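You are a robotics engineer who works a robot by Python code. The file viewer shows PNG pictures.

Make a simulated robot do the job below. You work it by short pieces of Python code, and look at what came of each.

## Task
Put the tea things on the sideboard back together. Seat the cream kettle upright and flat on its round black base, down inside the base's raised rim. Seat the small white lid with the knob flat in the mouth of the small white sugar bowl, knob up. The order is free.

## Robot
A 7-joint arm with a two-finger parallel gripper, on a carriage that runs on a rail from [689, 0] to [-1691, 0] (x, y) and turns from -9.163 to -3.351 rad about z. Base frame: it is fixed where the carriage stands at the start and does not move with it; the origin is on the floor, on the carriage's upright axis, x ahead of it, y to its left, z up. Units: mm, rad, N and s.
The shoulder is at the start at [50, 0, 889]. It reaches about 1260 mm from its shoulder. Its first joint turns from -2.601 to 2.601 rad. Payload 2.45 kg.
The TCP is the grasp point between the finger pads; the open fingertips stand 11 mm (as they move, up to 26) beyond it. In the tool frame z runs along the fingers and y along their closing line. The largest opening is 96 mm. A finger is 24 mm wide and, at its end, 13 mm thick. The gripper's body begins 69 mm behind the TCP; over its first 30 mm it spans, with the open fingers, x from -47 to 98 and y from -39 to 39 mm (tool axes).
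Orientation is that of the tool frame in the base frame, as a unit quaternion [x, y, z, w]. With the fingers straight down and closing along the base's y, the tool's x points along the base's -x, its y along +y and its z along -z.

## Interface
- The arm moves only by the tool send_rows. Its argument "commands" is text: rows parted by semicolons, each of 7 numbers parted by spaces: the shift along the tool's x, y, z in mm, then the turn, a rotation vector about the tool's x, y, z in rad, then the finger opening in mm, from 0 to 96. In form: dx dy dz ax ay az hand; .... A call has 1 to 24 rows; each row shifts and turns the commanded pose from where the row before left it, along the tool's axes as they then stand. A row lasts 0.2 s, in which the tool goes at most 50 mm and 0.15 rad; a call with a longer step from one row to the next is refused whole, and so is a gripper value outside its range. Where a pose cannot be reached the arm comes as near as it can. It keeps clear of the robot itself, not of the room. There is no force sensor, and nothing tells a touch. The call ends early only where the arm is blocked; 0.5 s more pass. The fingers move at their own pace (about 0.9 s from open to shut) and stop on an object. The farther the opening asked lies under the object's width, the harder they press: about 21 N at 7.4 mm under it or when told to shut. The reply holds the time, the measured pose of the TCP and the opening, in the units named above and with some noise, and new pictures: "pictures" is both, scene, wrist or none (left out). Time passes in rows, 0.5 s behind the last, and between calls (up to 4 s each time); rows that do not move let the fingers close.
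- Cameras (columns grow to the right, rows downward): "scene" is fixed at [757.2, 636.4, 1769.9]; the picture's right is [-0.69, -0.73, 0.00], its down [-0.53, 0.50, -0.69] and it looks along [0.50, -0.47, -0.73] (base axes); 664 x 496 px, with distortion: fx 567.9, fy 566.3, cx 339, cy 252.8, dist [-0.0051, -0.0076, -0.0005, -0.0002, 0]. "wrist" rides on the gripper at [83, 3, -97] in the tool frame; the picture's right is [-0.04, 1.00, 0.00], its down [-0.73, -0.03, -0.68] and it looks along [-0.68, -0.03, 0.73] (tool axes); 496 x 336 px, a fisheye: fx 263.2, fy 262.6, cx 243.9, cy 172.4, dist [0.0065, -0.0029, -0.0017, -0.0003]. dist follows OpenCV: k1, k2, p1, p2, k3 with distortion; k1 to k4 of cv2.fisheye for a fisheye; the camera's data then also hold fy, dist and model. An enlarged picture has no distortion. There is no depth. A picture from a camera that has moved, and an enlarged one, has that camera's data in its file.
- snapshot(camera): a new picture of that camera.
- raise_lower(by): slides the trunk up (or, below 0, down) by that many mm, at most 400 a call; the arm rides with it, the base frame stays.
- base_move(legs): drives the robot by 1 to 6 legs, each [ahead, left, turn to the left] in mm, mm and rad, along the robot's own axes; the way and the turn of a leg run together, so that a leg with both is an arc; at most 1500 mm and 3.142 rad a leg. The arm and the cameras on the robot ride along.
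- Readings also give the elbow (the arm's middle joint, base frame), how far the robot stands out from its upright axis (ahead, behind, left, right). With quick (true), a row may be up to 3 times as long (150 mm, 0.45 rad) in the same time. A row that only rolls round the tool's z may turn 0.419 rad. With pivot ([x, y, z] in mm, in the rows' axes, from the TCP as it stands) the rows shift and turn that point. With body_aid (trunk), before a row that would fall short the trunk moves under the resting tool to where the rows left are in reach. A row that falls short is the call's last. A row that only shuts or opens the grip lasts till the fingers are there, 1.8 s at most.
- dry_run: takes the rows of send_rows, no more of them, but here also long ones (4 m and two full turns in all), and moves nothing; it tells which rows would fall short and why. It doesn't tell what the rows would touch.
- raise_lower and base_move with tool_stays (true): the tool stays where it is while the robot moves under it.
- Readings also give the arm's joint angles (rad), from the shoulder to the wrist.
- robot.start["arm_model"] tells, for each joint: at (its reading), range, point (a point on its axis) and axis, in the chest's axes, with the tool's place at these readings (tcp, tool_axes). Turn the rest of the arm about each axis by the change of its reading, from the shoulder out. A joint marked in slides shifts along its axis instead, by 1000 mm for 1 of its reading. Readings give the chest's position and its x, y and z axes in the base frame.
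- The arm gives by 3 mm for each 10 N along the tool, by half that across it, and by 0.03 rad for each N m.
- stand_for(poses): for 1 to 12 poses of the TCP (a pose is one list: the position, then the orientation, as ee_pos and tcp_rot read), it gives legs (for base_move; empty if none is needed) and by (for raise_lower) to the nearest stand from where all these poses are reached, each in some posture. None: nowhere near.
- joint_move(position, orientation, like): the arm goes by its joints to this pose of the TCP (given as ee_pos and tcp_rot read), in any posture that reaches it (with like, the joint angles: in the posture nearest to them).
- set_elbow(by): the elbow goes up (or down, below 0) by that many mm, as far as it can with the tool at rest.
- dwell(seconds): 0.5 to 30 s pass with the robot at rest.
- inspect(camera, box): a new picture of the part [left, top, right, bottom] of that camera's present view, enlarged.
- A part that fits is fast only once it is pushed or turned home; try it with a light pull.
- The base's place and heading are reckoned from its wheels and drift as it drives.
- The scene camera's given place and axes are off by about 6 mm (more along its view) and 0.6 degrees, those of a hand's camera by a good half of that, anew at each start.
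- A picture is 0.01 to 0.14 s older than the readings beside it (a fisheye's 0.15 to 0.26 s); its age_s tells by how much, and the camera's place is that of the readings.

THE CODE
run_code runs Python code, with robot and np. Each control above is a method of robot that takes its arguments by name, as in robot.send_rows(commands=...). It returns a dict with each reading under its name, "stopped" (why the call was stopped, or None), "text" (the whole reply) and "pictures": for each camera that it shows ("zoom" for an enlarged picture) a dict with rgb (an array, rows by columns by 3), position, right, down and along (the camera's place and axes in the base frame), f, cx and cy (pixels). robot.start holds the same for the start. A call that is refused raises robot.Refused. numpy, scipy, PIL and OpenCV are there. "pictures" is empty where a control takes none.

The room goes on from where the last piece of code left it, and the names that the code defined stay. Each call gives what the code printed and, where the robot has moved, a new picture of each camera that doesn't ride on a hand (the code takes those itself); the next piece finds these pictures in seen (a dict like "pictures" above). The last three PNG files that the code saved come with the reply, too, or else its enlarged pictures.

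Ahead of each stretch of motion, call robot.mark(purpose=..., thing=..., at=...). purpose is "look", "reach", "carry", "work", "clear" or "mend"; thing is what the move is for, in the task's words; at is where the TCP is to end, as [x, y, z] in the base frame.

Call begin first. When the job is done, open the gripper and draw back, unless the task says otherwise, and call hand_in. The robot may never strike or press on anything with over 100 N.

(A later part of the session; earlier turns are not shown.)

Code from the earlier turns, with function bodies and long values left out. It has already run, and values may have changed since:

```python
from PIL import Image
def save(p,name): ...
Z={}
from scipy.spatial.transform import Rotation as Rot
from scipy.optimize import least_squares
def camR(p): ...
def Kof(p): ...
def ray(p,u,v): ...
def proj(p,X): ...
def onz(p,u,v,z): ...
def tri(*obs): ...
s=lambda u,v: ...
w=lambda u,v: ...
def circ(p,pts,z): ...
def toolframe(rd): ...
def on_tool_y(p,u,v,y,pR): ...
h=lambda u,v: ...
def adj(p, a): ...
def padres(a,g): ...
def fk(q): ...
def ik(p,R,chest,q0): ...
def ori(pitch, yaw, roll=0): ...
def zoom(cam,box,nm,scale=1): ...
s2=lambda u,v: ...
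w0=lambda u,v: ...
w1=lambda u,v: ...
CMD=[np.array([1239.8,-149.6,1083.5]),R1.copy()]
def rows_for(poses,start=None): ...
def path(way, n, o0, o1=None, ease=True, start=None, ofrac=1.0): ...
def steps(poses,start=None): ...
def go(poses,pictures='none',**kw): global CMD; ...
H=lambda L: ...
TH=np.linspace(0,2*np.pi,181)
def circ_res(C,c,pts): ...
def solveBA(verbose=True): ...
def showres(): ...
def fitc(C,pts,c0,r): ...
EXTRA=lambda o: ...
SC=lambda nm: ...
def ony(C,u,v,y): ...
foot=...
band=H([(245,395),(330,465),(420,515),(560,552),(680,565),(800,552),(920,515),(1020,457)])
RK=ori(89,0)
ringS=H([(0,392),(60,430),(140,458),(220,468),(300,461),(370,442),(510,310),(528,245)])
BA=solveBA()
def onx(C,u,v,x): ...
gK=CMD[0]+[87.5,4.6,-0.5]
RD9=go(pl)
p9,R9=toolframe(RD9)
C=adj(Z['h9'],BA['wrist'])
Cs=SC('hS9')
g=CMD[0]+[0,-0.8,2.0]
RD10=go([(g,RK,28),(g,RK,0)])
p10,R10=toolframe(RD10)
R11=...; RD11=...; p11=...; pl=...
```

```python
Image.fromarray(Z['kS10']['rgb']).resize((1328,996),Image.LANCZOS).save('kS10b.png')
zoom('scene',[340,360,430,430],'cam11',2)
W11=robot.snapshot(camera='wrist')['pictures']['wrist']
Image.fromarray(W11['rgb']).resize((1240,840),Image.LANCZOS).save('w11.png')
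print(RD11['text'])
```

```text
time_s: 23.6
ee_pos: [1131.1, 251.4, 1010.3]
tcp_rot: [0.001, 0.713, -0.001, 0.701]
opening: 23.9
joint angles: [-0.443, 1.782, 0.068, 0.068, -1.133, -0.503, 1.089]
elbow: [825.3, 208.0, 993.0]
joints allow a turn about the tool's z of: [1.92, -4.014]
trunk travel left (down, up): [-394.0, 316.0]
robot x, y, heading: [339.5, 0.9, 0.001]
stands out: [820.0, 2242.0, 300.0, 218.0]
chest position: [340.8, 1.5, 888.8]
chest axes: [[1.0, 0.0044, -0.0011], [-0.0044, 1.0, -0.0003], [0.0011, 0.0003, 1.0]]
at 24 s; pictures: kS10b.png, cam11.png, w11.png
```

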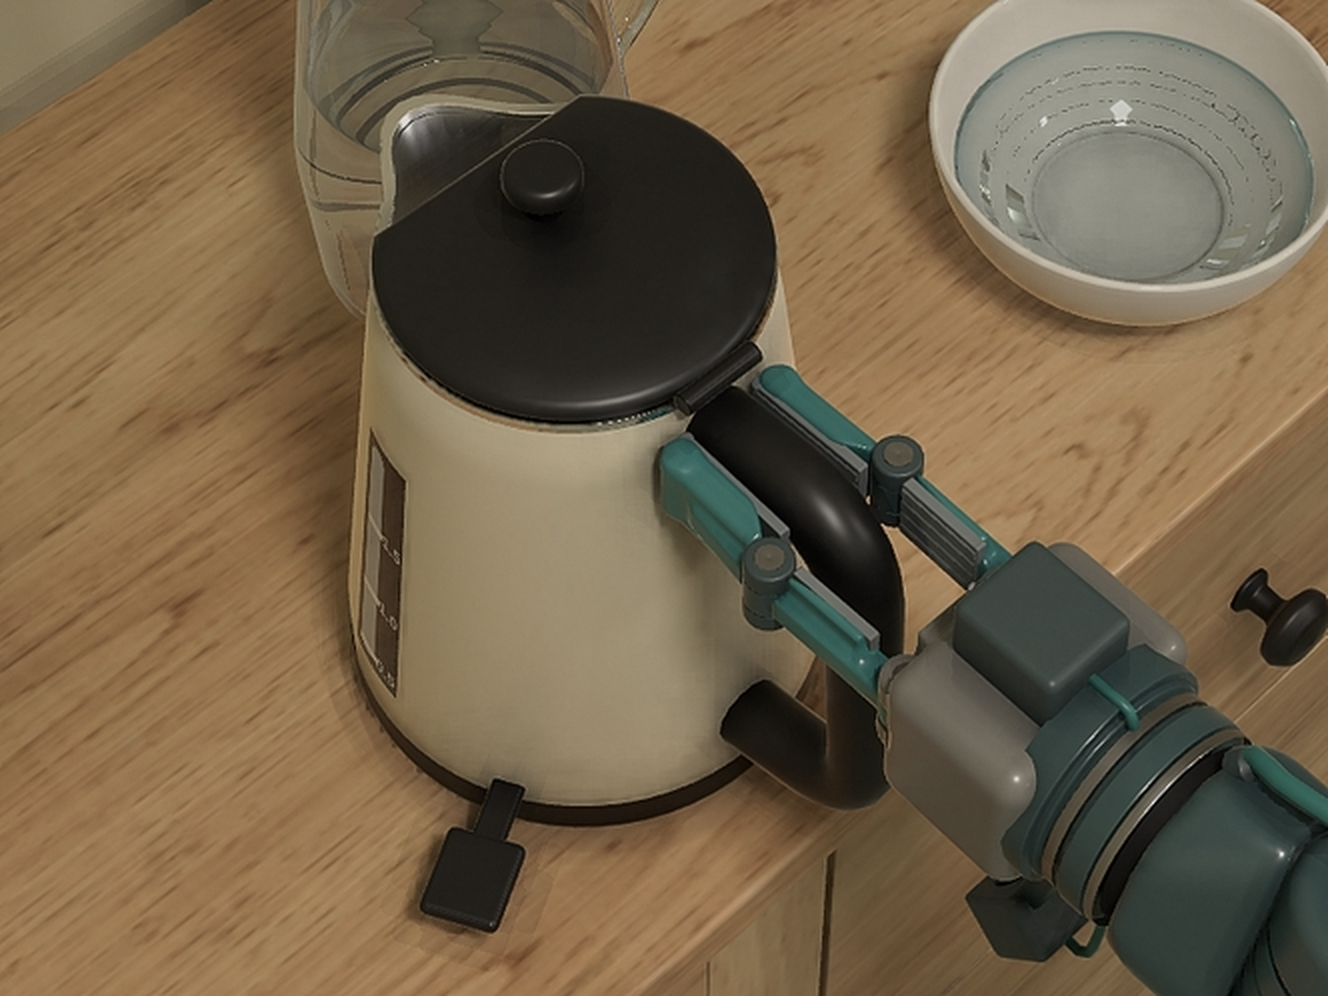

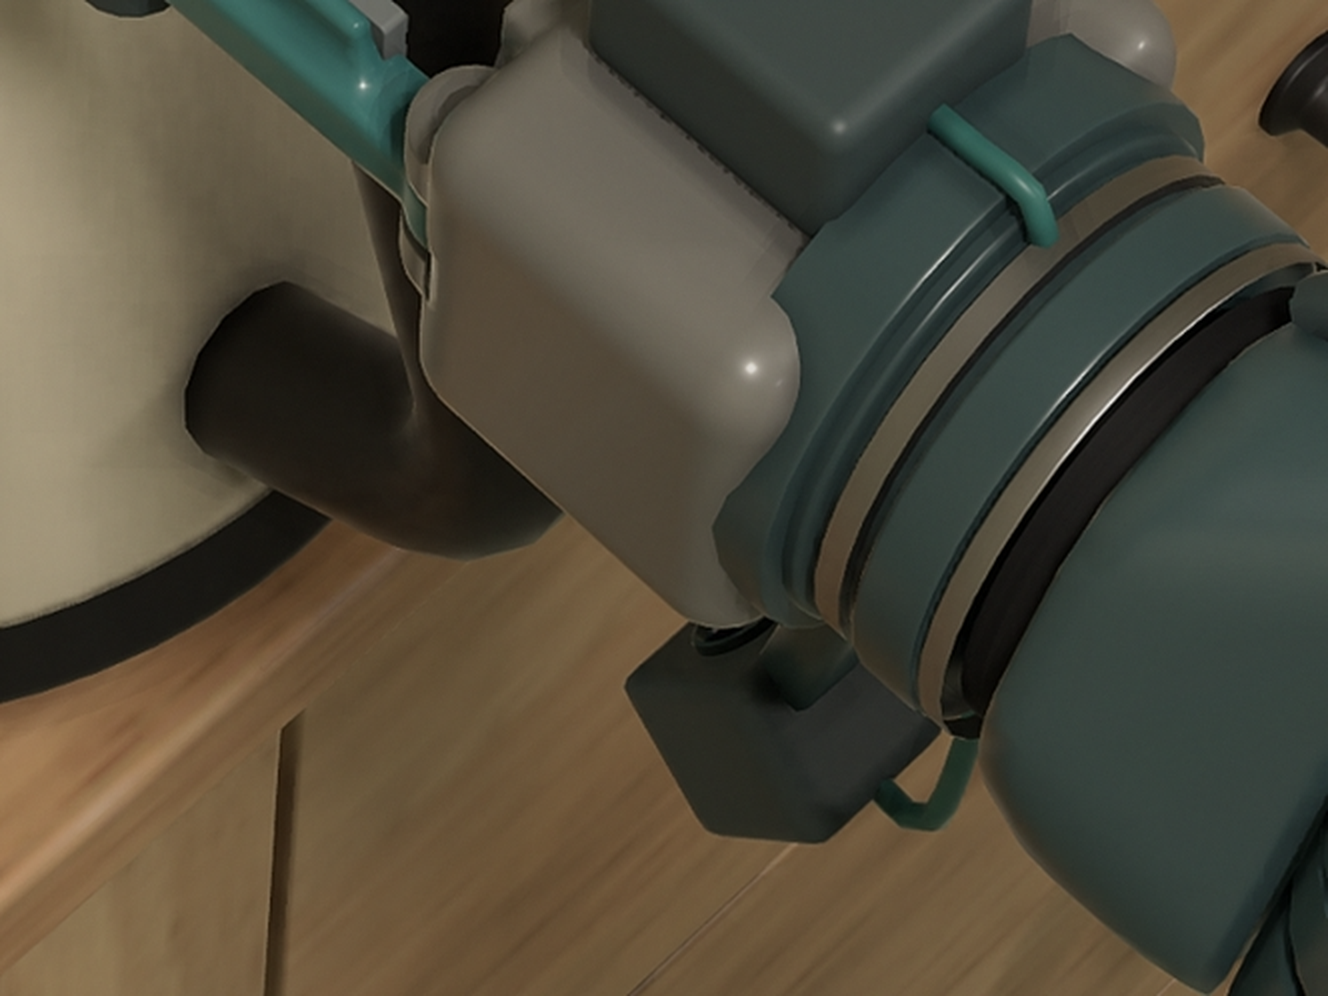

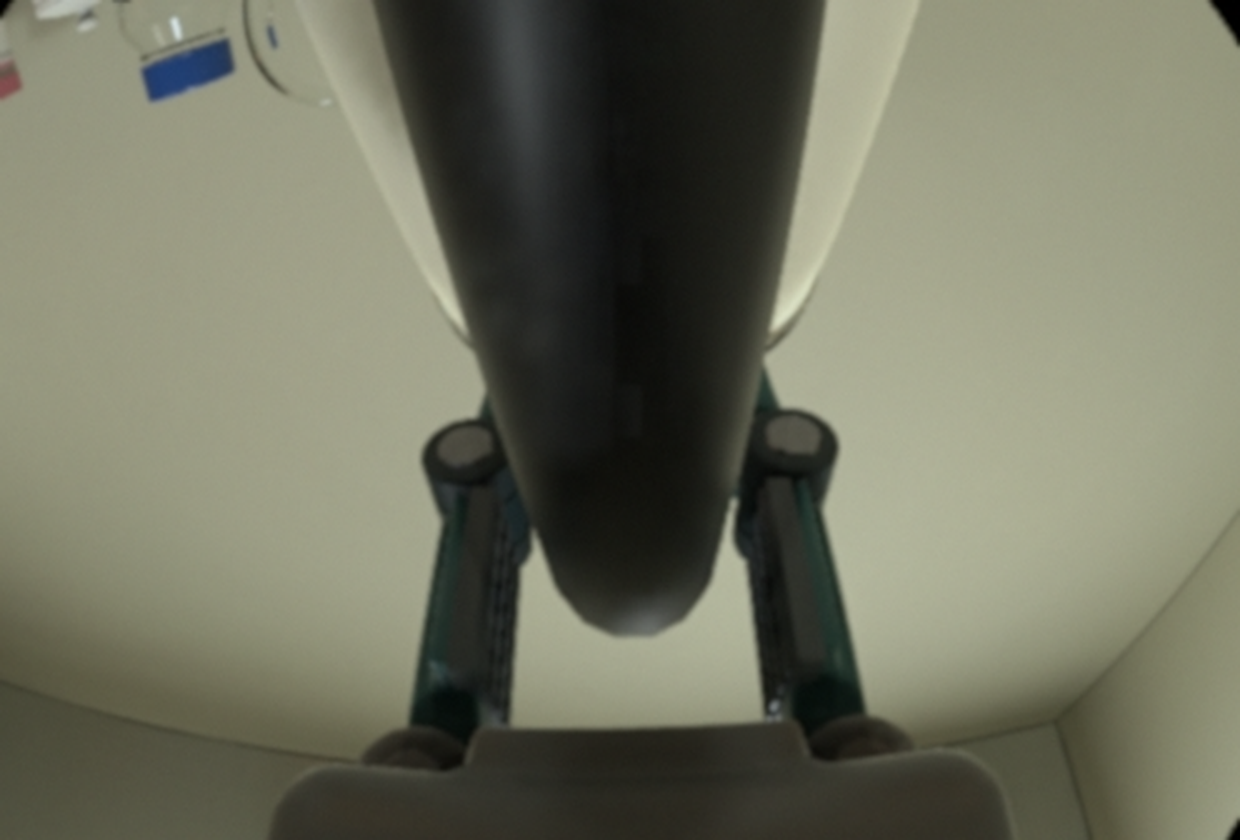

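```python
C10,C11=SC('kS10'),SC('kS11')
AX=np.array([1218.5,250.5])
def oncone(C,u,v):
    o,d=ray(C,u,v)
    ts=np.arange(700,1300,0.2); P=o+ts[:,None]*d
    rr=np.hypot(*(P[:,:2]-AX).T)-(59.3+(990.8-P[:,2])*0.125); i=np.argmax((rr<0)&(P[:,2]<992)); return P[i]
KF={'knob':onz(C10,*h(542,177),1019.5),'hn':onz(C10,*h(683,405),998),'hf':onz(C10,*h(753,350),998),'cn':onz(C10,*h(374,238),997),'cf':onz(C10,*h(580,97),997),
    'lr':oncone(C10,*h(496,780)),'gb':oncone(C10,*h(396,697)),'gt':oncone(C10,*h(373,429)),'hb':oncone(C10,*h(722,735))}
zl=KF['lr'][2]; KF['lt1']=onz(C10,*h(420,908),zl); KF['lt2']=onz(C10,*h(497,931),zl)
for k,v in KF.items(): print(k,v.round(1))
K0=np.r_[AX,800.]
def kfit(C,obs,x0=np.zeros(6),prior=None):
    def res(x):
        Rm=Rot.from_rotvec(x[3:]).as_matrix(); r=[]
        for k,uv in obs.items(): r+=list(proj(C,K0+x[:3]+Rm@(KF[k]-K0))[0]-h(*uv))
        if prior is not None: r+=list(prior(x,Rm))
        return r
    f=least_squares(res,x0); return f.x,np.round(f.fun,1)
obs={'knob':(514,127),'hn':(665,322),'hf':(735,268),'cn':(360,212),'cf':(565,70),'lr':(562,804),'lt1':(486,936),'lt2':(565,950),'gb':(456,730),'gt':(385,420),'hb':(790,730)}
for pr in (None,lambda x,Rm:[(x[1]-0.7)*1,x[3]*200,x[5]*200]):
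    x,rs=kfit(C11,obs,prior=pr); Rm=Rot.from_rotvec(x[3:]).as_matrix()
    print('foot centre',(K0+x[:3]).round(1),'rot deg',np.degrees(x[3:]).round(1),rs)
    print('far edge',(K0+x[:3]+Rm@[79,0,0]).round(1),'near edge',(K0+x[:3]+Rm@[-79,0,0]).round(1))
    for P in ([1155,250.5,977],[1135,250.5,979],[1114,250.5,977],[1092,250.5,900],[1090,250.5,871]):
        P=np.array(P,float); print('  handle in tool',(R10.T@(P-p10)).round(1),'->',(R11.T@(K0+x[:3]+Rm@(P-K0)-p11)).round(1))
C=adj(Z['h11'],BA['wrist'])
for a,b in [((95,0),(808,0)),((200,280),(745,260)),((290,560),(680,540)),((350,750),(635,745))]:
    o,d1=ray(C,*h(*a)); o,d2=ray(C,*h(*b)); half=np.arccos(d1@d2)/2; m=(d1+d2)/np.linalg.norm(d1+d2)
    X=o+m*11.6/np.sin(half); print('handle in tool',(R11.T@(X-p11)).round(1))
```

```text
knob [1231.   250.3 1019.5]
hn [1155.9  264.1  998. ]
hf [1156.3  236.7  998. ]
cn [1261.2  290.   997. ]
cf [1260.9  209.9  997. ]
lr [1180.3  320.9  824.2]
gb [1218.6  329.1  836. ]
gt [1240.1  312.   943.7]
hb [1140.2  261.2  832.5]
lt1 [1163.2  366.   824.2]
lt2 [1141.5  353.6  824.2]
foot centre [1177.3  253.1  828. ] rot deg [-0.2 12.9  0.6] [-0.2 -0.6  0.2  0.5  0.9 -0.5 -0.9  1.2  0.1  0.3  0.5  0.2 -0.2 -1.5  0.2 -1.3 -0.5 -0.1 -1.3 -0.3  1.2  2.1]
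far edge [1254.3  253.9  810.4] near edge [1100.2  252.3  845.6]
  handle in tool [-4.3 -0.  24.8] -> [-4.8  1.9 23.5]
  handle in tool [-6.1 -0.2  4.8] -> [-10.9   1.6   4.4]
  handle in tool [ -3.8  -0.3 -16.1] -> [-13.2   1.3 -16.6]
  handle in tool [ 73.5  -0.6 -37.2] -> [ 57.6   0.7 -54. ]
  handle in tool [102.5  -0.6 -38.8] -> [ 85.6   0.5 -61.9]
foot centre [1177.3  252.4  826.7] rot deg [-0.2 13.1  0.3] [-0.  -0.5 -0.4  0.4  0.5 -0.4 -0.5  1.2  0.7  0.7  0.6  0.1 -0.4 -1.9 -0.1 -1.6 -0.1 -0.2 -1.  -0.4  1.3  2.3  1.2 -0.7  1.2]
far edge [1254.3  252.8  808.9] near edge [1100.4  251.9  844.6]
  handle in tool [-4.3 -0.  24.8] -> [-3.6  1.4 24.3]
  handle in tool [-6.1 -0.2  4.8] -> [-9.8  1.3  5.2]
  handle in tool [ -3.8  -0.3 -16.1] -> [-12.2   1.1 -15.8]
  handle in tool [ 73.5  -0.6 -37.2] -> [ 58.5   0.5 -53.4]
  handle in tool [102.5  -0.6 -38.8] -> [ 86.4   0.4 -61.4]
handle in tool [ 77.4  -0.3 -55.8]
handle in tool [ 67.4  -0.  -52.9]
handle in tool [ 49.5   0.1 -49.3]
handle in tool [ 26.1   0.1 -44.8]
at 24 s; pictures: none, as the robot has not moved
```

```python
def bright(nm,gam=0.5,scale=2):
    a=(Z[nm]['rgb']/255.)**gam*255
    im=Image.fromarray(a.astype(np.uint8)); im.resize((im.width*scale,im.height*scale),Image.LANCZOS).save(nm+'.png')
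def avgzoom(cam,box,nm,n=4):
    acc=0
    for i in range(n):
        r=robot.inspect(camera=cam,box=box)['pictures']['zoom']; acc=acc+r['rgb'].astype(float)
    Z[nm]=dict(r); Z[nm]['rgb']=(acc/n).astype(np.uint8)
avgzoom('scene',[110,330,220,426],'baseA'); bright('baseA')
avgzoom('scene',[160,375,220,425],'baseB'); bright('baseB')
avgzoom('scene',[112,332,172,382],'baseC'); bright('baseC')
```

```text
at 24 s; pictures: baseA.png, baseB.png, baseC.png
```

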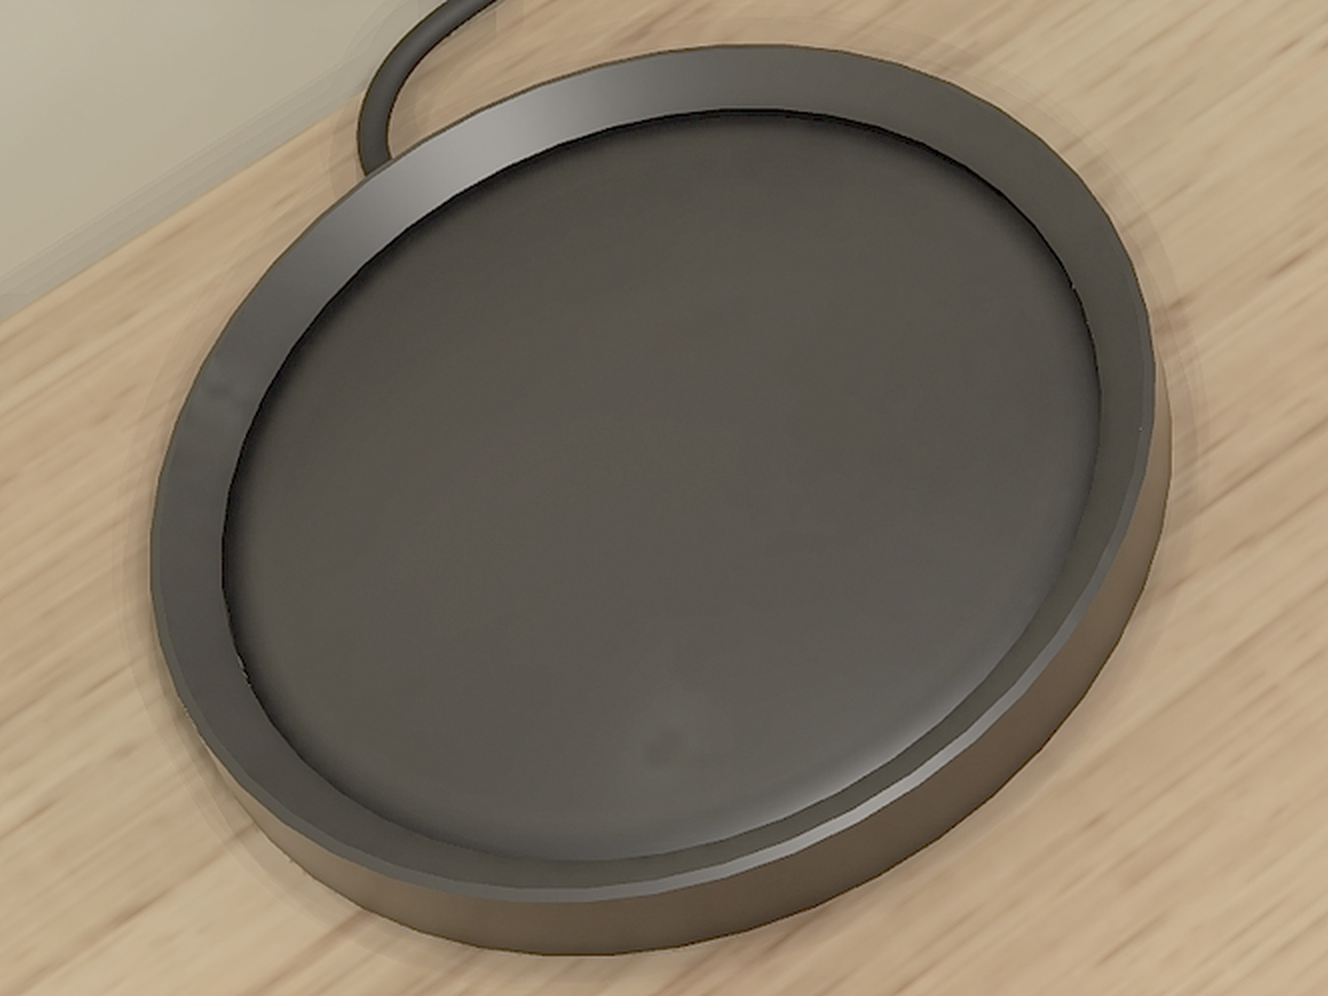

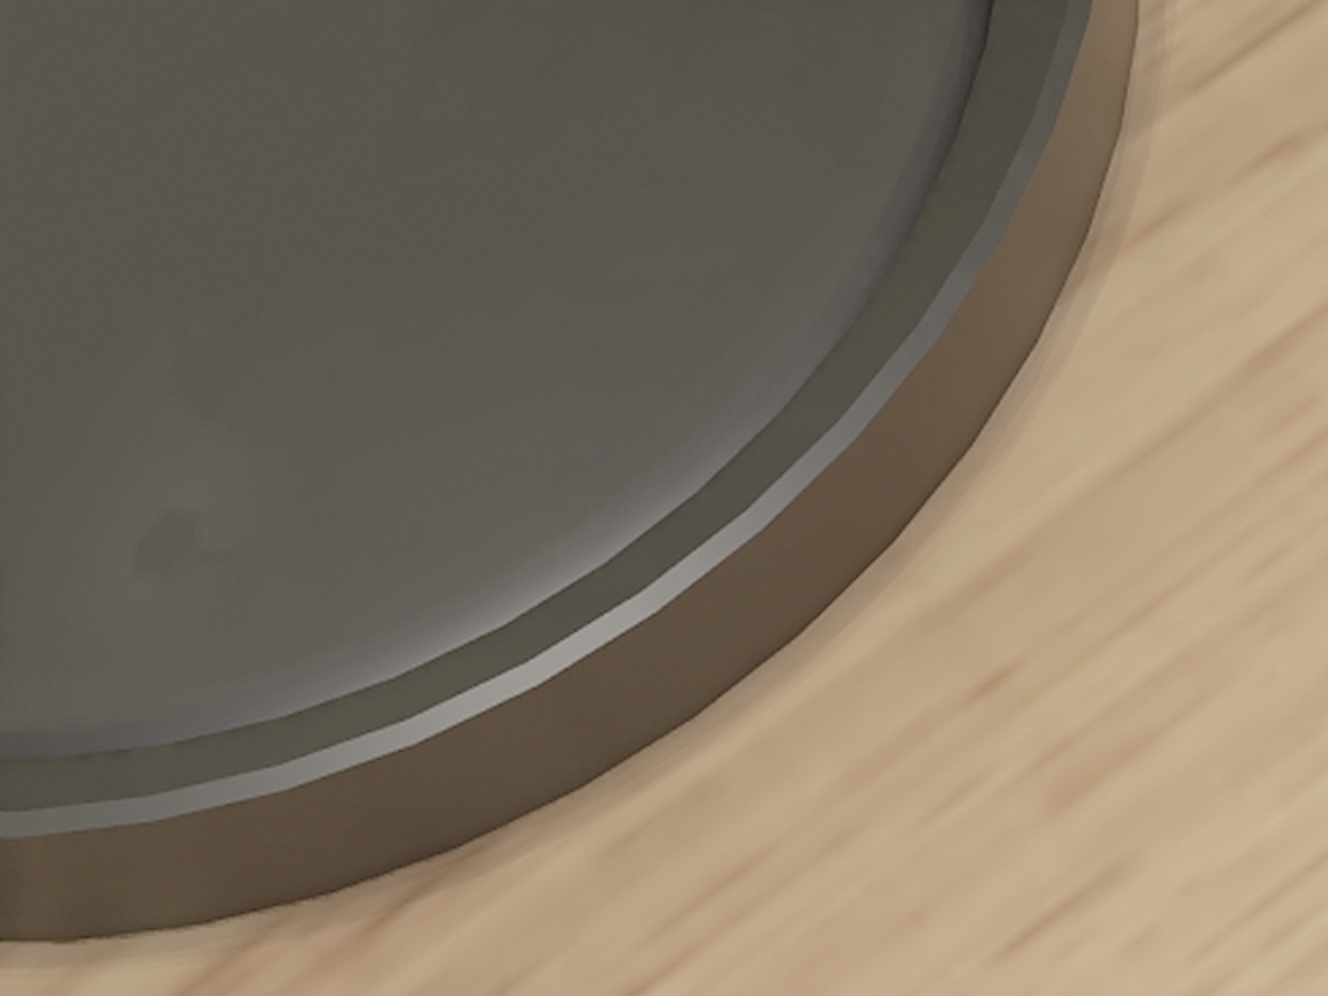

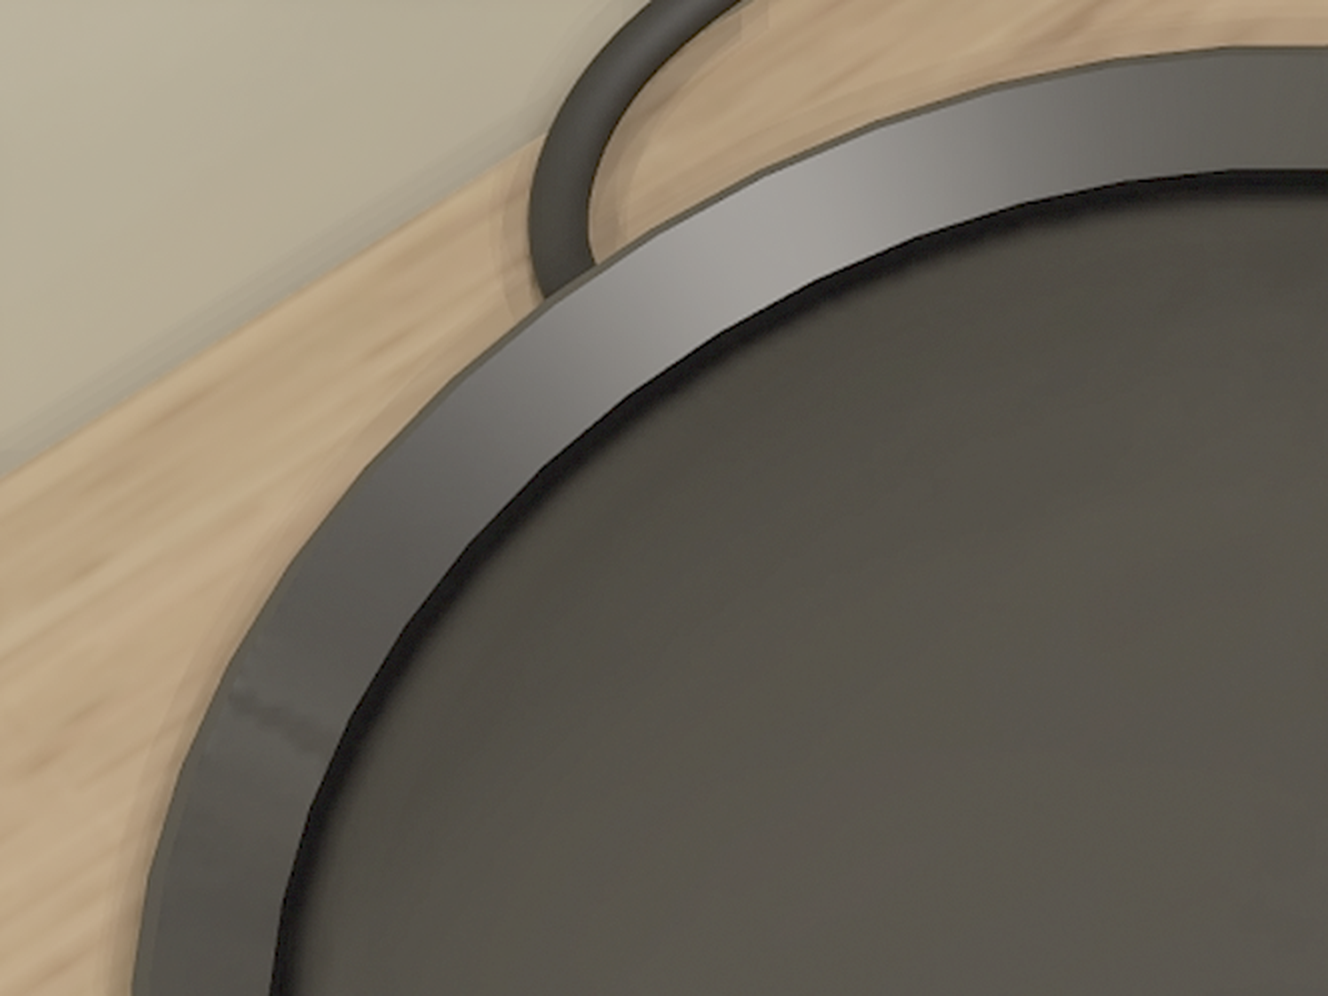

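```python
CA=SC('baseA')
outer=H([(151,560),(165,462),(205,358),(280,255),(380,167),(500,101),(640,55),(760,44),(880,60),(990,103),(1080,177),(1135,270),(1155,375),(1143,480),(1098,592),(1025,692),(925,778),(800,846),(660,890),(540,901),(410,883),(295,833),(205,745),(163,650)])
innerA=H([(222,560),(235,470),(275,375),(345,285),(435,210),(540,152),(660,116),(760,109),(870,125),(960,165),(1035,225),(1085,310),(1101,400),(1090,490),(1055,585),(990,675),(895,760),(790,817),(680,850),(580,861),(460,845),(360,803),(280,732),(235,645)])
botA=H([(290,860),(370,912),(470,944),(590,956),(700,943),(820,906),(940,840),(1040,750),(1115,645),(1158,540),(1171,450)])
def res(x):
    return np.r_[circ_res(CA,[x[0],x[1],x[2],x[3]],outer),circ_res(CA,[x[0],x[1],x[4],x[5]],innerA),circ_res(CA,[x[0],x[1],800,x[6]],botA)]
f=least_squares(res,[1405,475,820,91,815,80,93]); print('x y ztop rtop zin rin rbot',f.x.round(1),np.abs(f.fun).max().round(1))
BASE=f.x
Cf=SC('kfoot')
def res(x):
    return np.r_[circ_res(Cf,[x[0],x[1],800,x[2]],foot),circ_res(Cf,[x[0],x[1],x[3],x[4]],band),circ_res(SC('hS8'),[x[0],x[1],x[5],x[6]],ringS),(x[5]-990.8)/2]
f=least_squares(res,[1219,250,79,812,82,990,60]); print('kettle x y rfoot zband rband zring rring',f.x.round(1),f.fun.round(1))
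print('foot alone',circ(Cf,foot,800))
f=least_squares(lambda x:circ_res(Cf,[1218.5,250.5,x[0],x[1]],foot),[800,79]); print(f.x,f.fun.round(1))
```

```text
x y ztop rtop zin rin rbot [1398.8  476.2  819.8   90.2  813.5   79.3   90.4] 1.7
kettle x y rfoot zband rband zring rring [1218.   250.6   78.8  820.4   82.1  991.4   60.1] [ 0.  -0.3 -0.3  1.1  1.2 -0.4 -0.5 -0.3  0.3 -0.5 -0.4  0.2 -0.   0.5 -1.5  0.5  0.6  0.7 -1.   0.1 -0.9 -1.2 -0.5  0.3  2.   0.4 -0.2  0.3]
foot alone (array([1217.8,  251. ,   78.5]), np.float64(0.3))
[798.63794646  78.5500976 ] [ 0.1 -0.4 -0.6  0.8  0.8 -0.7 -0.7 -0.2  0.6  0.   0.3]
at 24 s; pictures: none, as the robot has not moved
```

```python
B=BA['cams']
for a,b,c_ in [((321,432),(1055,785),(1231,645)),((400,398),(1000,798),(1174,664)),((341,500),(1040,727),(1188,563)),((413,463),(987,735),(1134,574))]:
    print('plate',tri((B['S0'],*s2(*a)[1:3]),(B['W0'],*w0(*b)[1:3]),(B['W1'],*w1(*c_)[1:3])))
print('back edge',[onz(B['S0'],*s2(*a)[1:3],800).round(1) for a in [(53,820),(200,727),(450,570),(968,242)]])
for z in (988,992,996): print('spout tip',z,onz(C10,*h(393,110),z).round(1))
print('skirting',[onz(B['S0'],*s2(*a)[1:3],0).round(1) for a in [(1200,335),(1310,240)]])
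zoom('scene',[150,185,220,255],'sock',2)
```

```text
plate (array([1544.6,  341.9, 1039.7]), [3.8, 2.9, 2.3])
plate (array([1539.7,  259.1, 1039. ]), [1.3, 3.4, 2.7])
plate (array([1543.3,  342.3,  954.3]), [0.1, 3.1, 3.2])
plate (array([1538.5,  261.4,  954.3]), [0.6, 0.8, 0.2])
back edge [array([1517. ,  701.5,  800. ]), array([1517.7,  554.4,  800. ]), array([1517.8,  256. ,  800. ]), array([1522.4, -691.5,  800. ])]
spout tip 988 [1301.6  250.5  988. ]
spout tip 992 [1298.8  252.5  992. ]
spout tip 996 [1296.   254.4  996. ]
skirting [array([ 1506.7, -1886.1,     0. ]), array([ 1516.8, -2504.3,     0. ])]
at 24 s; pictures: sock.png
```

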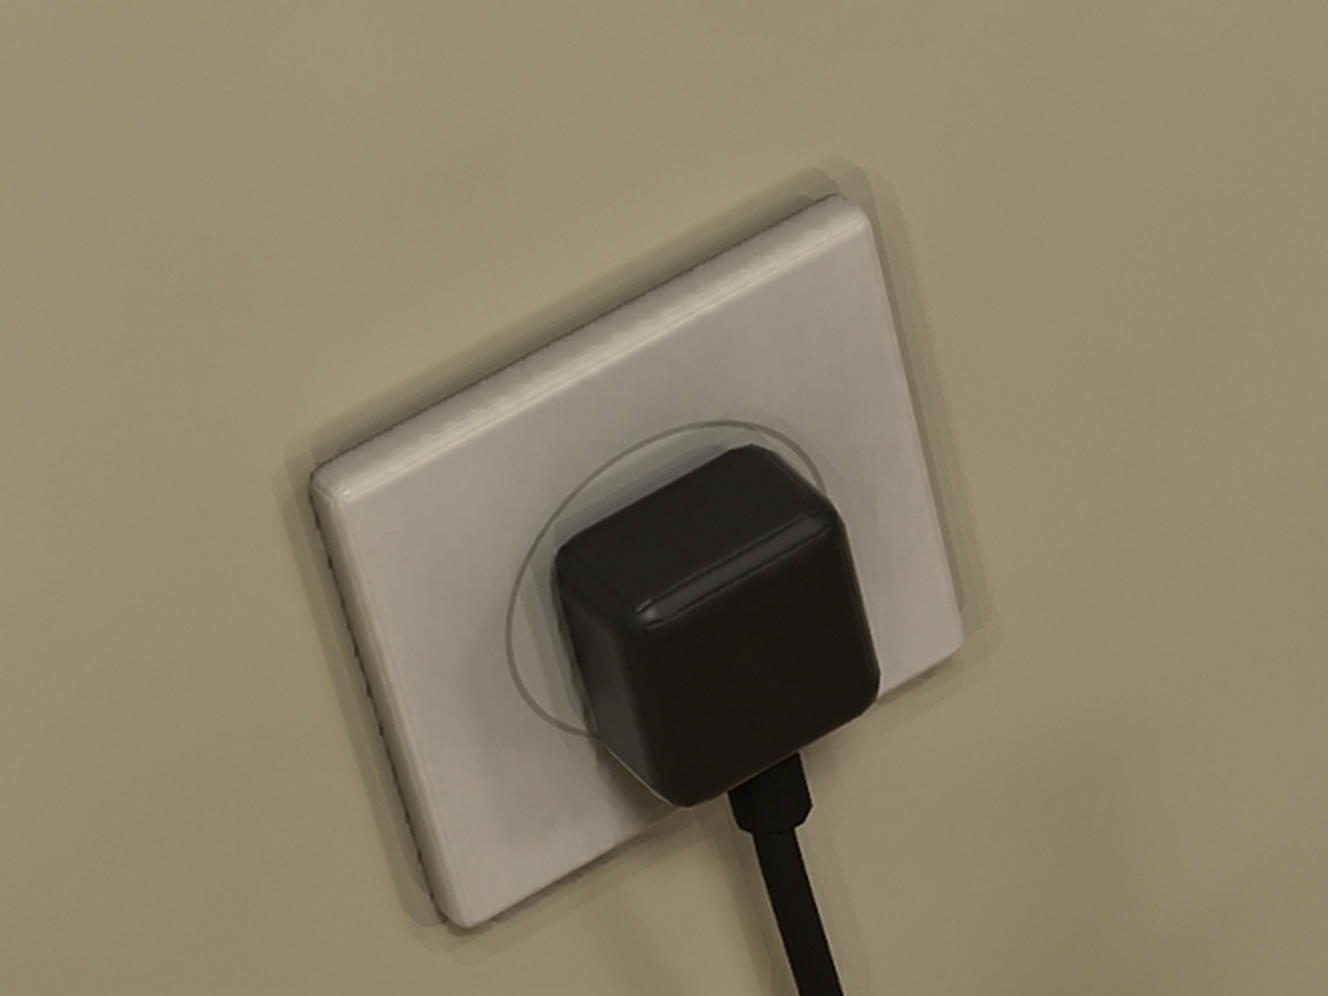

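```python
hovK=np.array([1344.,475.,1036.])
robot.mark(purpose='carry',thing='cream kettle, to its round black base',at=[1315,475,987])
pl=path([((1160,300,1036),RK),((1250,405,1046),RK),(hovK,RK)],14,0,0)
# soften both ends
print(steps(pl),[p.round().tolist() for p,R,o in pl]); dr=robot.dry_run(commands=rows_for(pl))['text']; print(dr)
if 'every row' in dr:
    RD12=go(pl); p12,R12=toolframe(RD12)
    zoom('scene',[70,235,270,435],'kS12',2)
    zoom('wrist',[130,20,370,260],'h12',2)
```

```text
[26.904  0.   ] [[1133.0, 258.0, 1015.0], [1143.0, 274.0, 1025.0], [1156.0, 294.0, 1035.0], [1171.0, 315.0, 1038.0], [1187.0, 335.0, 1041.0], [1204.0, 356.0, 1044.0], [1221.0, 376.0, 1045.0], [1240.0, 395.0, 1046.0], [1259.0, 413.0, 1046.0], [1279.0, 430.0, 1045.0], [1300.0, 446.0, 1043.0], [1321.0, 461.0, 1040.0], [1338.0, 471.0, 1037.0], [1344.0, 475.0, 1036.0]]
every row is in reach
stopped None | pos [1343.5  473.6 1036.7] err [-0.5 -1.4  0.7] rot err [0.     0.0009 0.0028] open 23.9 q [-0.565, 1.744, 0.215, 0.213, -1.281, -0.595, 1.236] chest [340.9, 1.7, 888.8]
at 28 s; pictures: scene, kS12.png, h12.png
```

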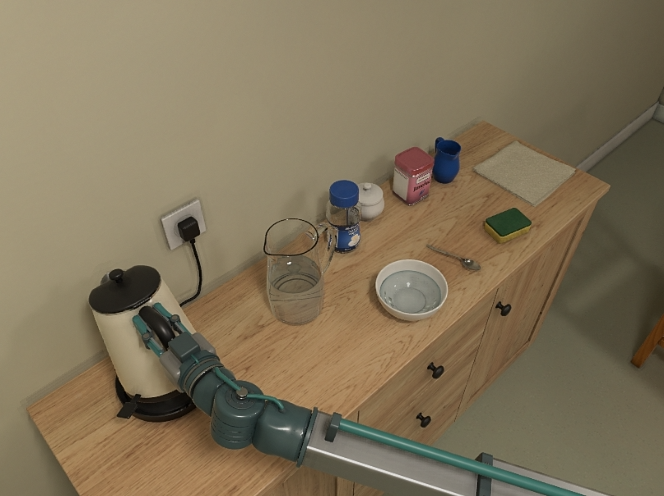

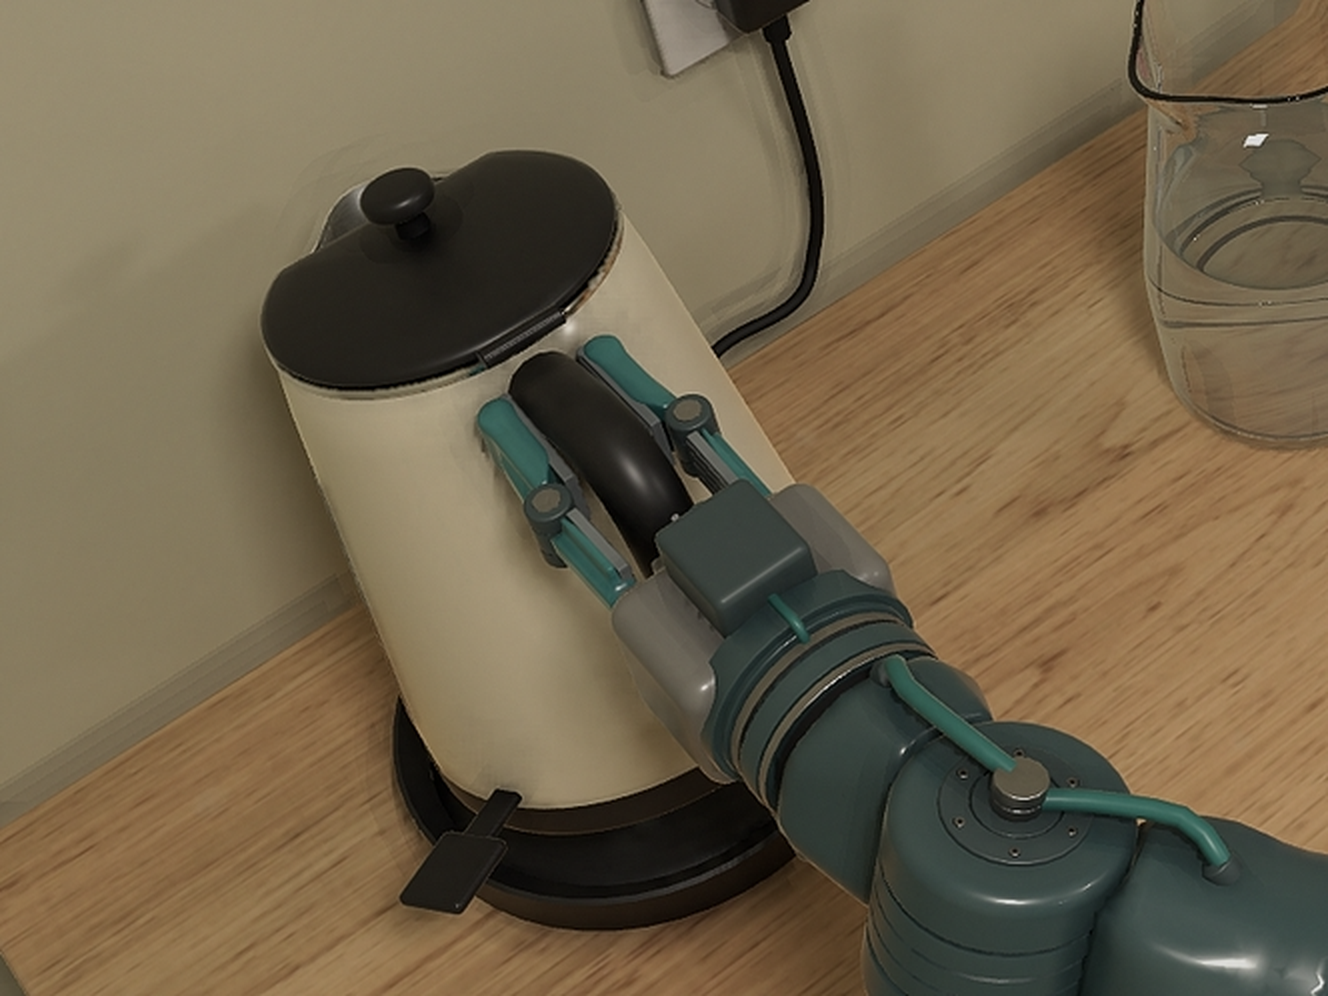

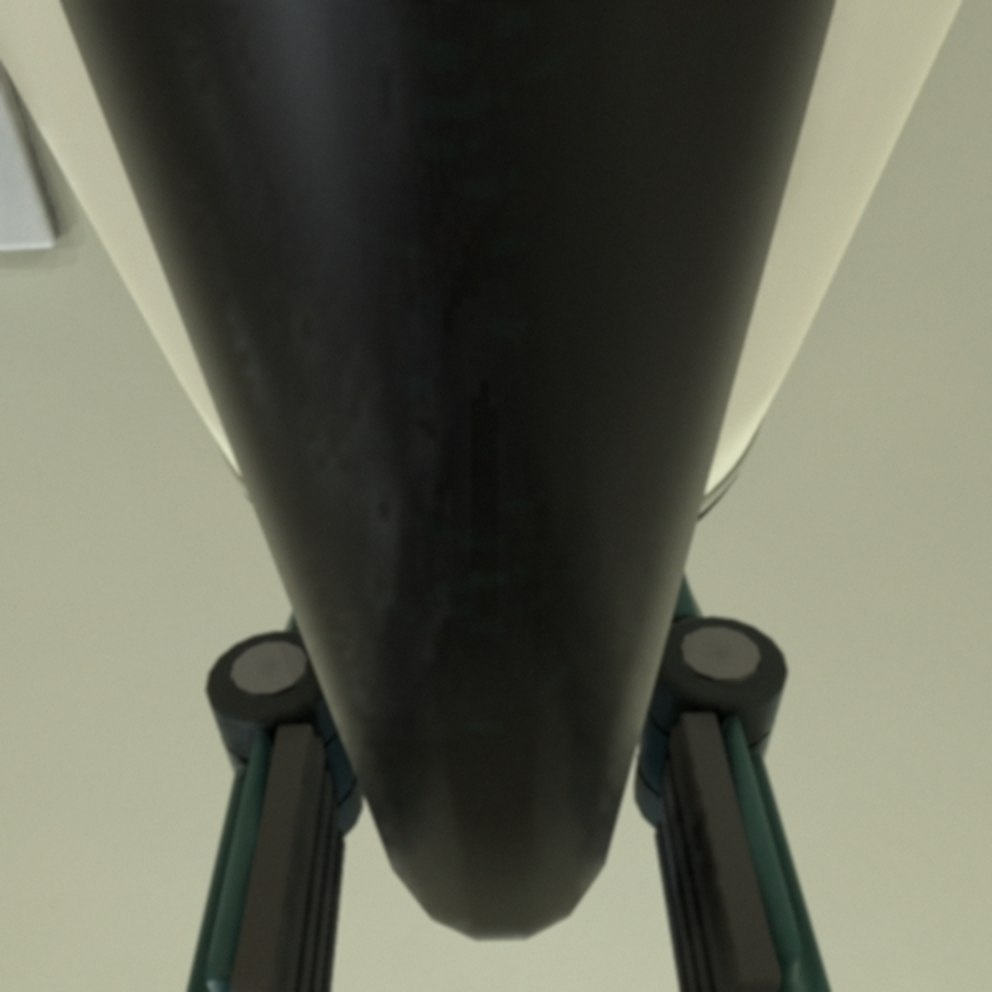

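```python
avgzoom('scene',[105,365,205,428],'f12'); bright('f12',0.6)
avgzoom('scene',[82,258,182,333],'t12'); bright('t12',0.6)
```

```text
at 28 s; pictures: f12.png, t12.png
```

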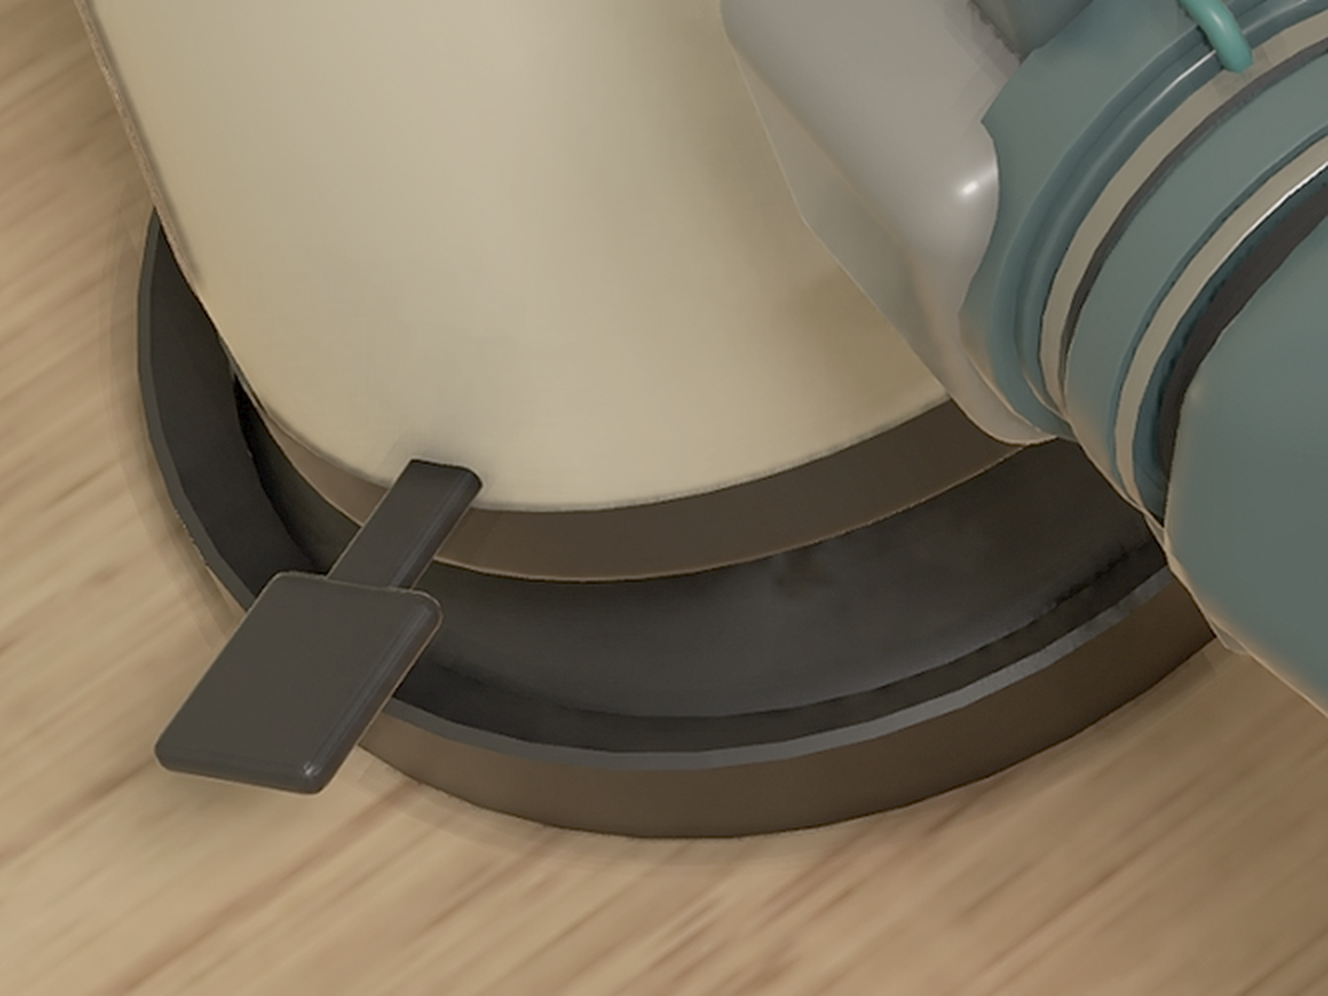

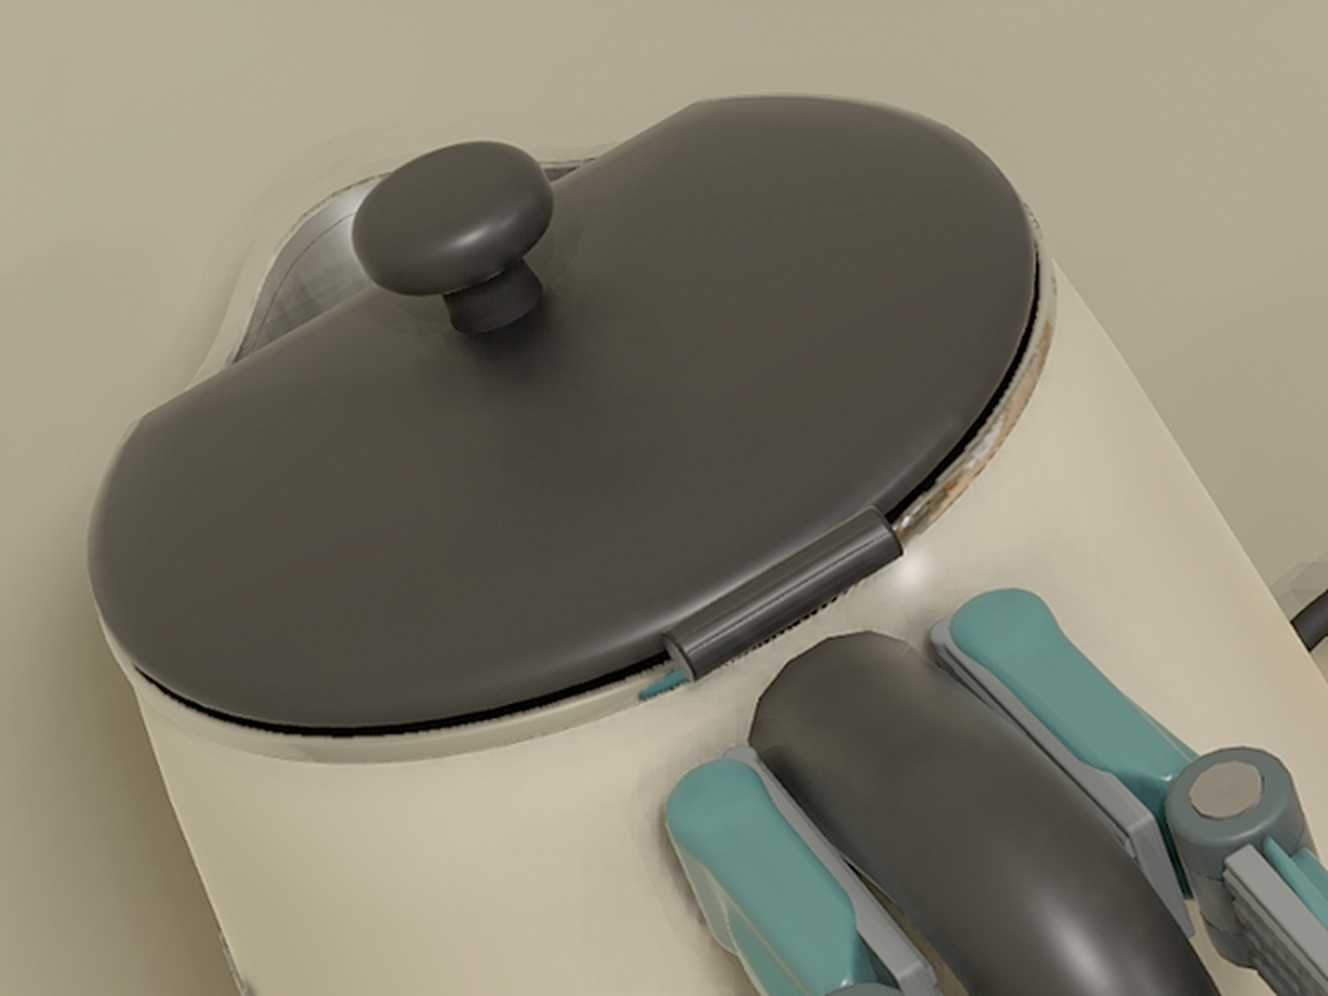

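```python
K0=np.array([1218.0,250.7,800.])
KC={'foot':(0,78.6),'band':(20.4,82.1),'ring':(191.4,60.1)}
def circ3(C,c,Rm,hr,pts):
    Q=proj(C,c+(Rm@np.c_[hr[1]*np.cos(TH),hr[1]*np.sin(TH),np.full_like(TH,hr[0])].T).T)
    pts=np.array(pts,float); A=Q[:-1];B_=Q[1:]-A
    D=pts[:,None,:]-A[None]; t=np.clip((D*B_).sum(2)/(B_*B_).sum(1),0,1)
    E=D-t[...,None]*B_; dist=np.linalg.norm(E,axis=2); i=dist.argmin(1); k=np.arange(len(pts))
    return dist[k,i]*np.sign(B_[i,0]*E[k,i,1]-B_[i,1]*E[k,i,0])
GP=np.array([1155,250.7,977.])-K0
def kpose(circles,points,x0,extra=None):
    def res(x):
        Rm=Rot.from_rotvec(x[3:]).as_matrix(); r=[]
        for C,k,pts in circles: r+=list(circ3(C,x[:3],Rm,KC[k],pts)/1.5)
        for C,k,uv in points: r+=list((proj(C,x[:3]+Rm@(KF[k]-K0))[0]-uv)/3)
        if extra: r+=list(extra(x,Rm))
        return r
    f=least_squares(res,x0); Rm=Rot.from_rotvec(f.x[3:]).as_matrix()
    print('foot centre',f.x[:3].round(1),'rot deg',np.degrees(f.x[3:]).round(2),'far',(f.x[:3]+Rm@[78.6,0,0]).round(1),'near',(f.x[:3]+Rm@[-78.6,0,0]).round(1),'grip',(f.x[:3]+Rm@GP).round(1),'max res',np.abs(f.fun).max().round(1))
    return f.x,Rm,f.fun
Cf,Ct=SC('f12'),SC('t12')
circs=[(Cf,'foot',H([(270,435),(310,487),(355,522),(450,565),(520,578),(590,582),(680,574),(780,553),(880,520),(960,482),(1025,447)])),
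       (Cf,'band',H([(285,425),(330,460),(380,486),(490,510),(560,512),(650,503),(750,481),(850,446),(945,400)])),
       (Ct,'ring',H([(140,698),(200,738),(280,759),(360,764),(450,756),(550,734),(630,706),(925,525),(985,465),(1030,395),(1052,325)]))]
pts=[(Ct,'knob',h(453,218)),(Ct,'hn',h(680,657)),(Ct,'hf',h(888,530)),(Ct,'cn',h(145,417)),(Ct,'cf',h(695,103)),(Cf,'lr',h(413,460)),(Cf,'lt1',h(157,760)),(Cf,'lt2',h(320,790))]
gp=p12+R12@[-3.8,0,24.5]; print('grip by arm',gp.round(1))
x0=np.array([1385,476,855,0,0.26,0])
x,Rm,rs=kpose(circs,pts,x0)
x12,Rm12,rs=kpose(circs,pts,x0,lambda x,Rm:[((x[:3]+Rm@GP)[2]-gp[2])/0.3]); print(rs.round(1))
print('spout',(x12[:3]+Rm12@[83,0,190]).round(1))
for nm,pR,uvs in [('kS10',(p10,R10),[(768,557),(897,453)]),('kS11',(p11,R11),[(765,485),(897,381)]),('kS12',(p12,R12),[(548,501),(688,411)])]:
    m=np.mean([onz(SC(nm),*h(*a),pR[0][2]+13) for a in uvs],axis=0); print(nm,'joint caps mid - tcp',(m-pR[0]).round(1))
f=least_squares(lambda x:np.r_[circ_res(Cf,[x[0],x[1],800,90.4],H([(400,778),(480,811),(580,832),(690,839),(800,832),(920,806),(1040,758),(1130,704),(1205,642)])),circ_res(Cf,[x[0],x[1],819.8,90.2],H([(157,208),(140,290),(139,370),(155,455),(190,535),(430,730),(530,760),(640,770),(760,761),(880,733),(1000,688),(1100,632)]))],[1399,476]); print('base now',f.x.round(1),f.fun.round(1))
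```

```text
grip by arm [1368.1  473.7 1040. ]
foot centre [1379.6  474.5  858.8] rot deg [-0.58 14.24  0.61] far [1455.8  475.3  839.5] near [1303.4  473.8  878.2] grip [1362.1  476.  1045.9] max res 5.8
foot centre [1382.8  474.1  853. ] rot deg [-0.41 14.73  0.58] far [1458.8  474.8  833. ] near [1306.7  473.3  873. ] grip [1366.8  475.  1040.2] max res 5.8
[ 2.9  1.7  0.5 -0.1 -0.6 -0.8 -1.4 -1.6 -1.5 -2.  -1.6 -5.8 -3.  -0.5  1.8  2.6  3.1  3.6  3.8  3.5 -0.6 -0.5 -0.6 -0.4 -0.2 -0.  -0.4 -0.9 -0.
 -0.4 -1.3  0.2  0.   0.3 -0.7 -0.4 -0.7 -0.9  2.7  2.5  0.6  0.6  0.4 -0.2 -0.9 -0.4 -1.1  0.5]
spout [1511.3  476.4 1015.7]
kS10 joint caps mid - tcp [-21.   -0.4  13. ]
kS11 joint caps mid - tcp [-22.    1.4  13. ]
kS12 joint caps mid - tcp [-23.7   1.   13. ]
base now [1398.8  476.4] [ 2.3  1.6 -0.2 -0.7  0.4  1.5  1.7  0.7 -1.7 -1.9 -0.6 -0.1  0.2 -0.1 -1.2  0.  -0.4 -1.  -1.6 -0.9 -1. ]
at 28 s; pictures: none, as the robot has not moved
```

```python
c2=[circs[0],circs[2]]
x,Rm,rs=kpose(c2,pts,x0)
x12,Rm12,rs=kpose(c2,pts,x0,lambda x,Rm:[((x[:3]+Rm@GP)[2]-gp[2])/0.3]); print(rs.round(1))
f=least_squares(lambda a:circ3(Cf,x12[:3],Rm12,a,circs[1][2]),[12,80]); print('band',f.x.round(1),f.fun.round(1))
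f=least_squares(lambda a:circ3(Cf,x12[:3],Rm12,a,circs[0][2]),[0,79]); print('foot',f.x.round(1),f.fun.round(1))
# same check on the picture just after the lift
c11=[(C11,'foot',H([(470,790),(505,822),(545,842),(600,853),(660,853),(730,836),(790,807),(840,772)])),(C11,'ring',H([(375,305),(410,340),(460,360),(520,367),(590,357),(645,340),(752,240),(765,200)]))]
p11s=[(C11,k,h(*uv)) for k,uv in obs.items()]
gp11=p11+R11@[-3.8,0,24.5]; print('grip by arm',gp11.round(1))
kpose(c11,p11s,np.array([1177,252,827,0,.22,0]),lambda x,Rm:[((x[:3]+Rm@GP)[2]-gp11[2])/0.3]);
```

```text
foot centre [1383.4  474.9  854.2] rot deg [-0.23 14.3   1.03] far [1459.5  476.2  834.8] near [1307.2  473.5  873.6] grip [1366.   474.9 1041.3] max res 2.3
foot centre [1384.1  474.8  853. ] rot deg [-0.2  14.4   1.03] far [1460.2  476.1  833.4] near [1308.   473.4  872.5] grip [1367.1  474.7 1040.1] max res 2.5
[ 0.6  0.1 -0.3  0.1 -0.1  0.1 -0.2 -0.2  0.1 -0.2  0.3 -0.8 -0.3 -0.2  0.   0.2  0.3 -0.1 -0.7  0.3  0.  -0.8 -0.3 -0.2  0.8 -1.  -0.  -1.  -1.8
  2.5  1.5  0.3 -0.2  0.1 -0.7 -1.2 -0.6 -1.5  0.1]
band [13.7 78. ] [-0.9 -0.1  1.   0.7  0.4 -0.1 -0.2 -0.3 -0.7]
foot [ 0.1 78.7] [ 0.4 -0.1 -0.6  0.  -0.1  0.2 -0.2 -0.2  0.3 -0.2  0.5]
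grip by arm [1155.7  251.3 1013.7]
foot centre [1177.7  252.2  827.1] rot deg [-0.24 12.93  0.62] far [1254.3  253.1  809.5] near [1101.1  251.4  844.7] grip [1155.9  252.5 1013.7] max res 1.2
at 28 s; pictures: none, as the robot has not moved
```

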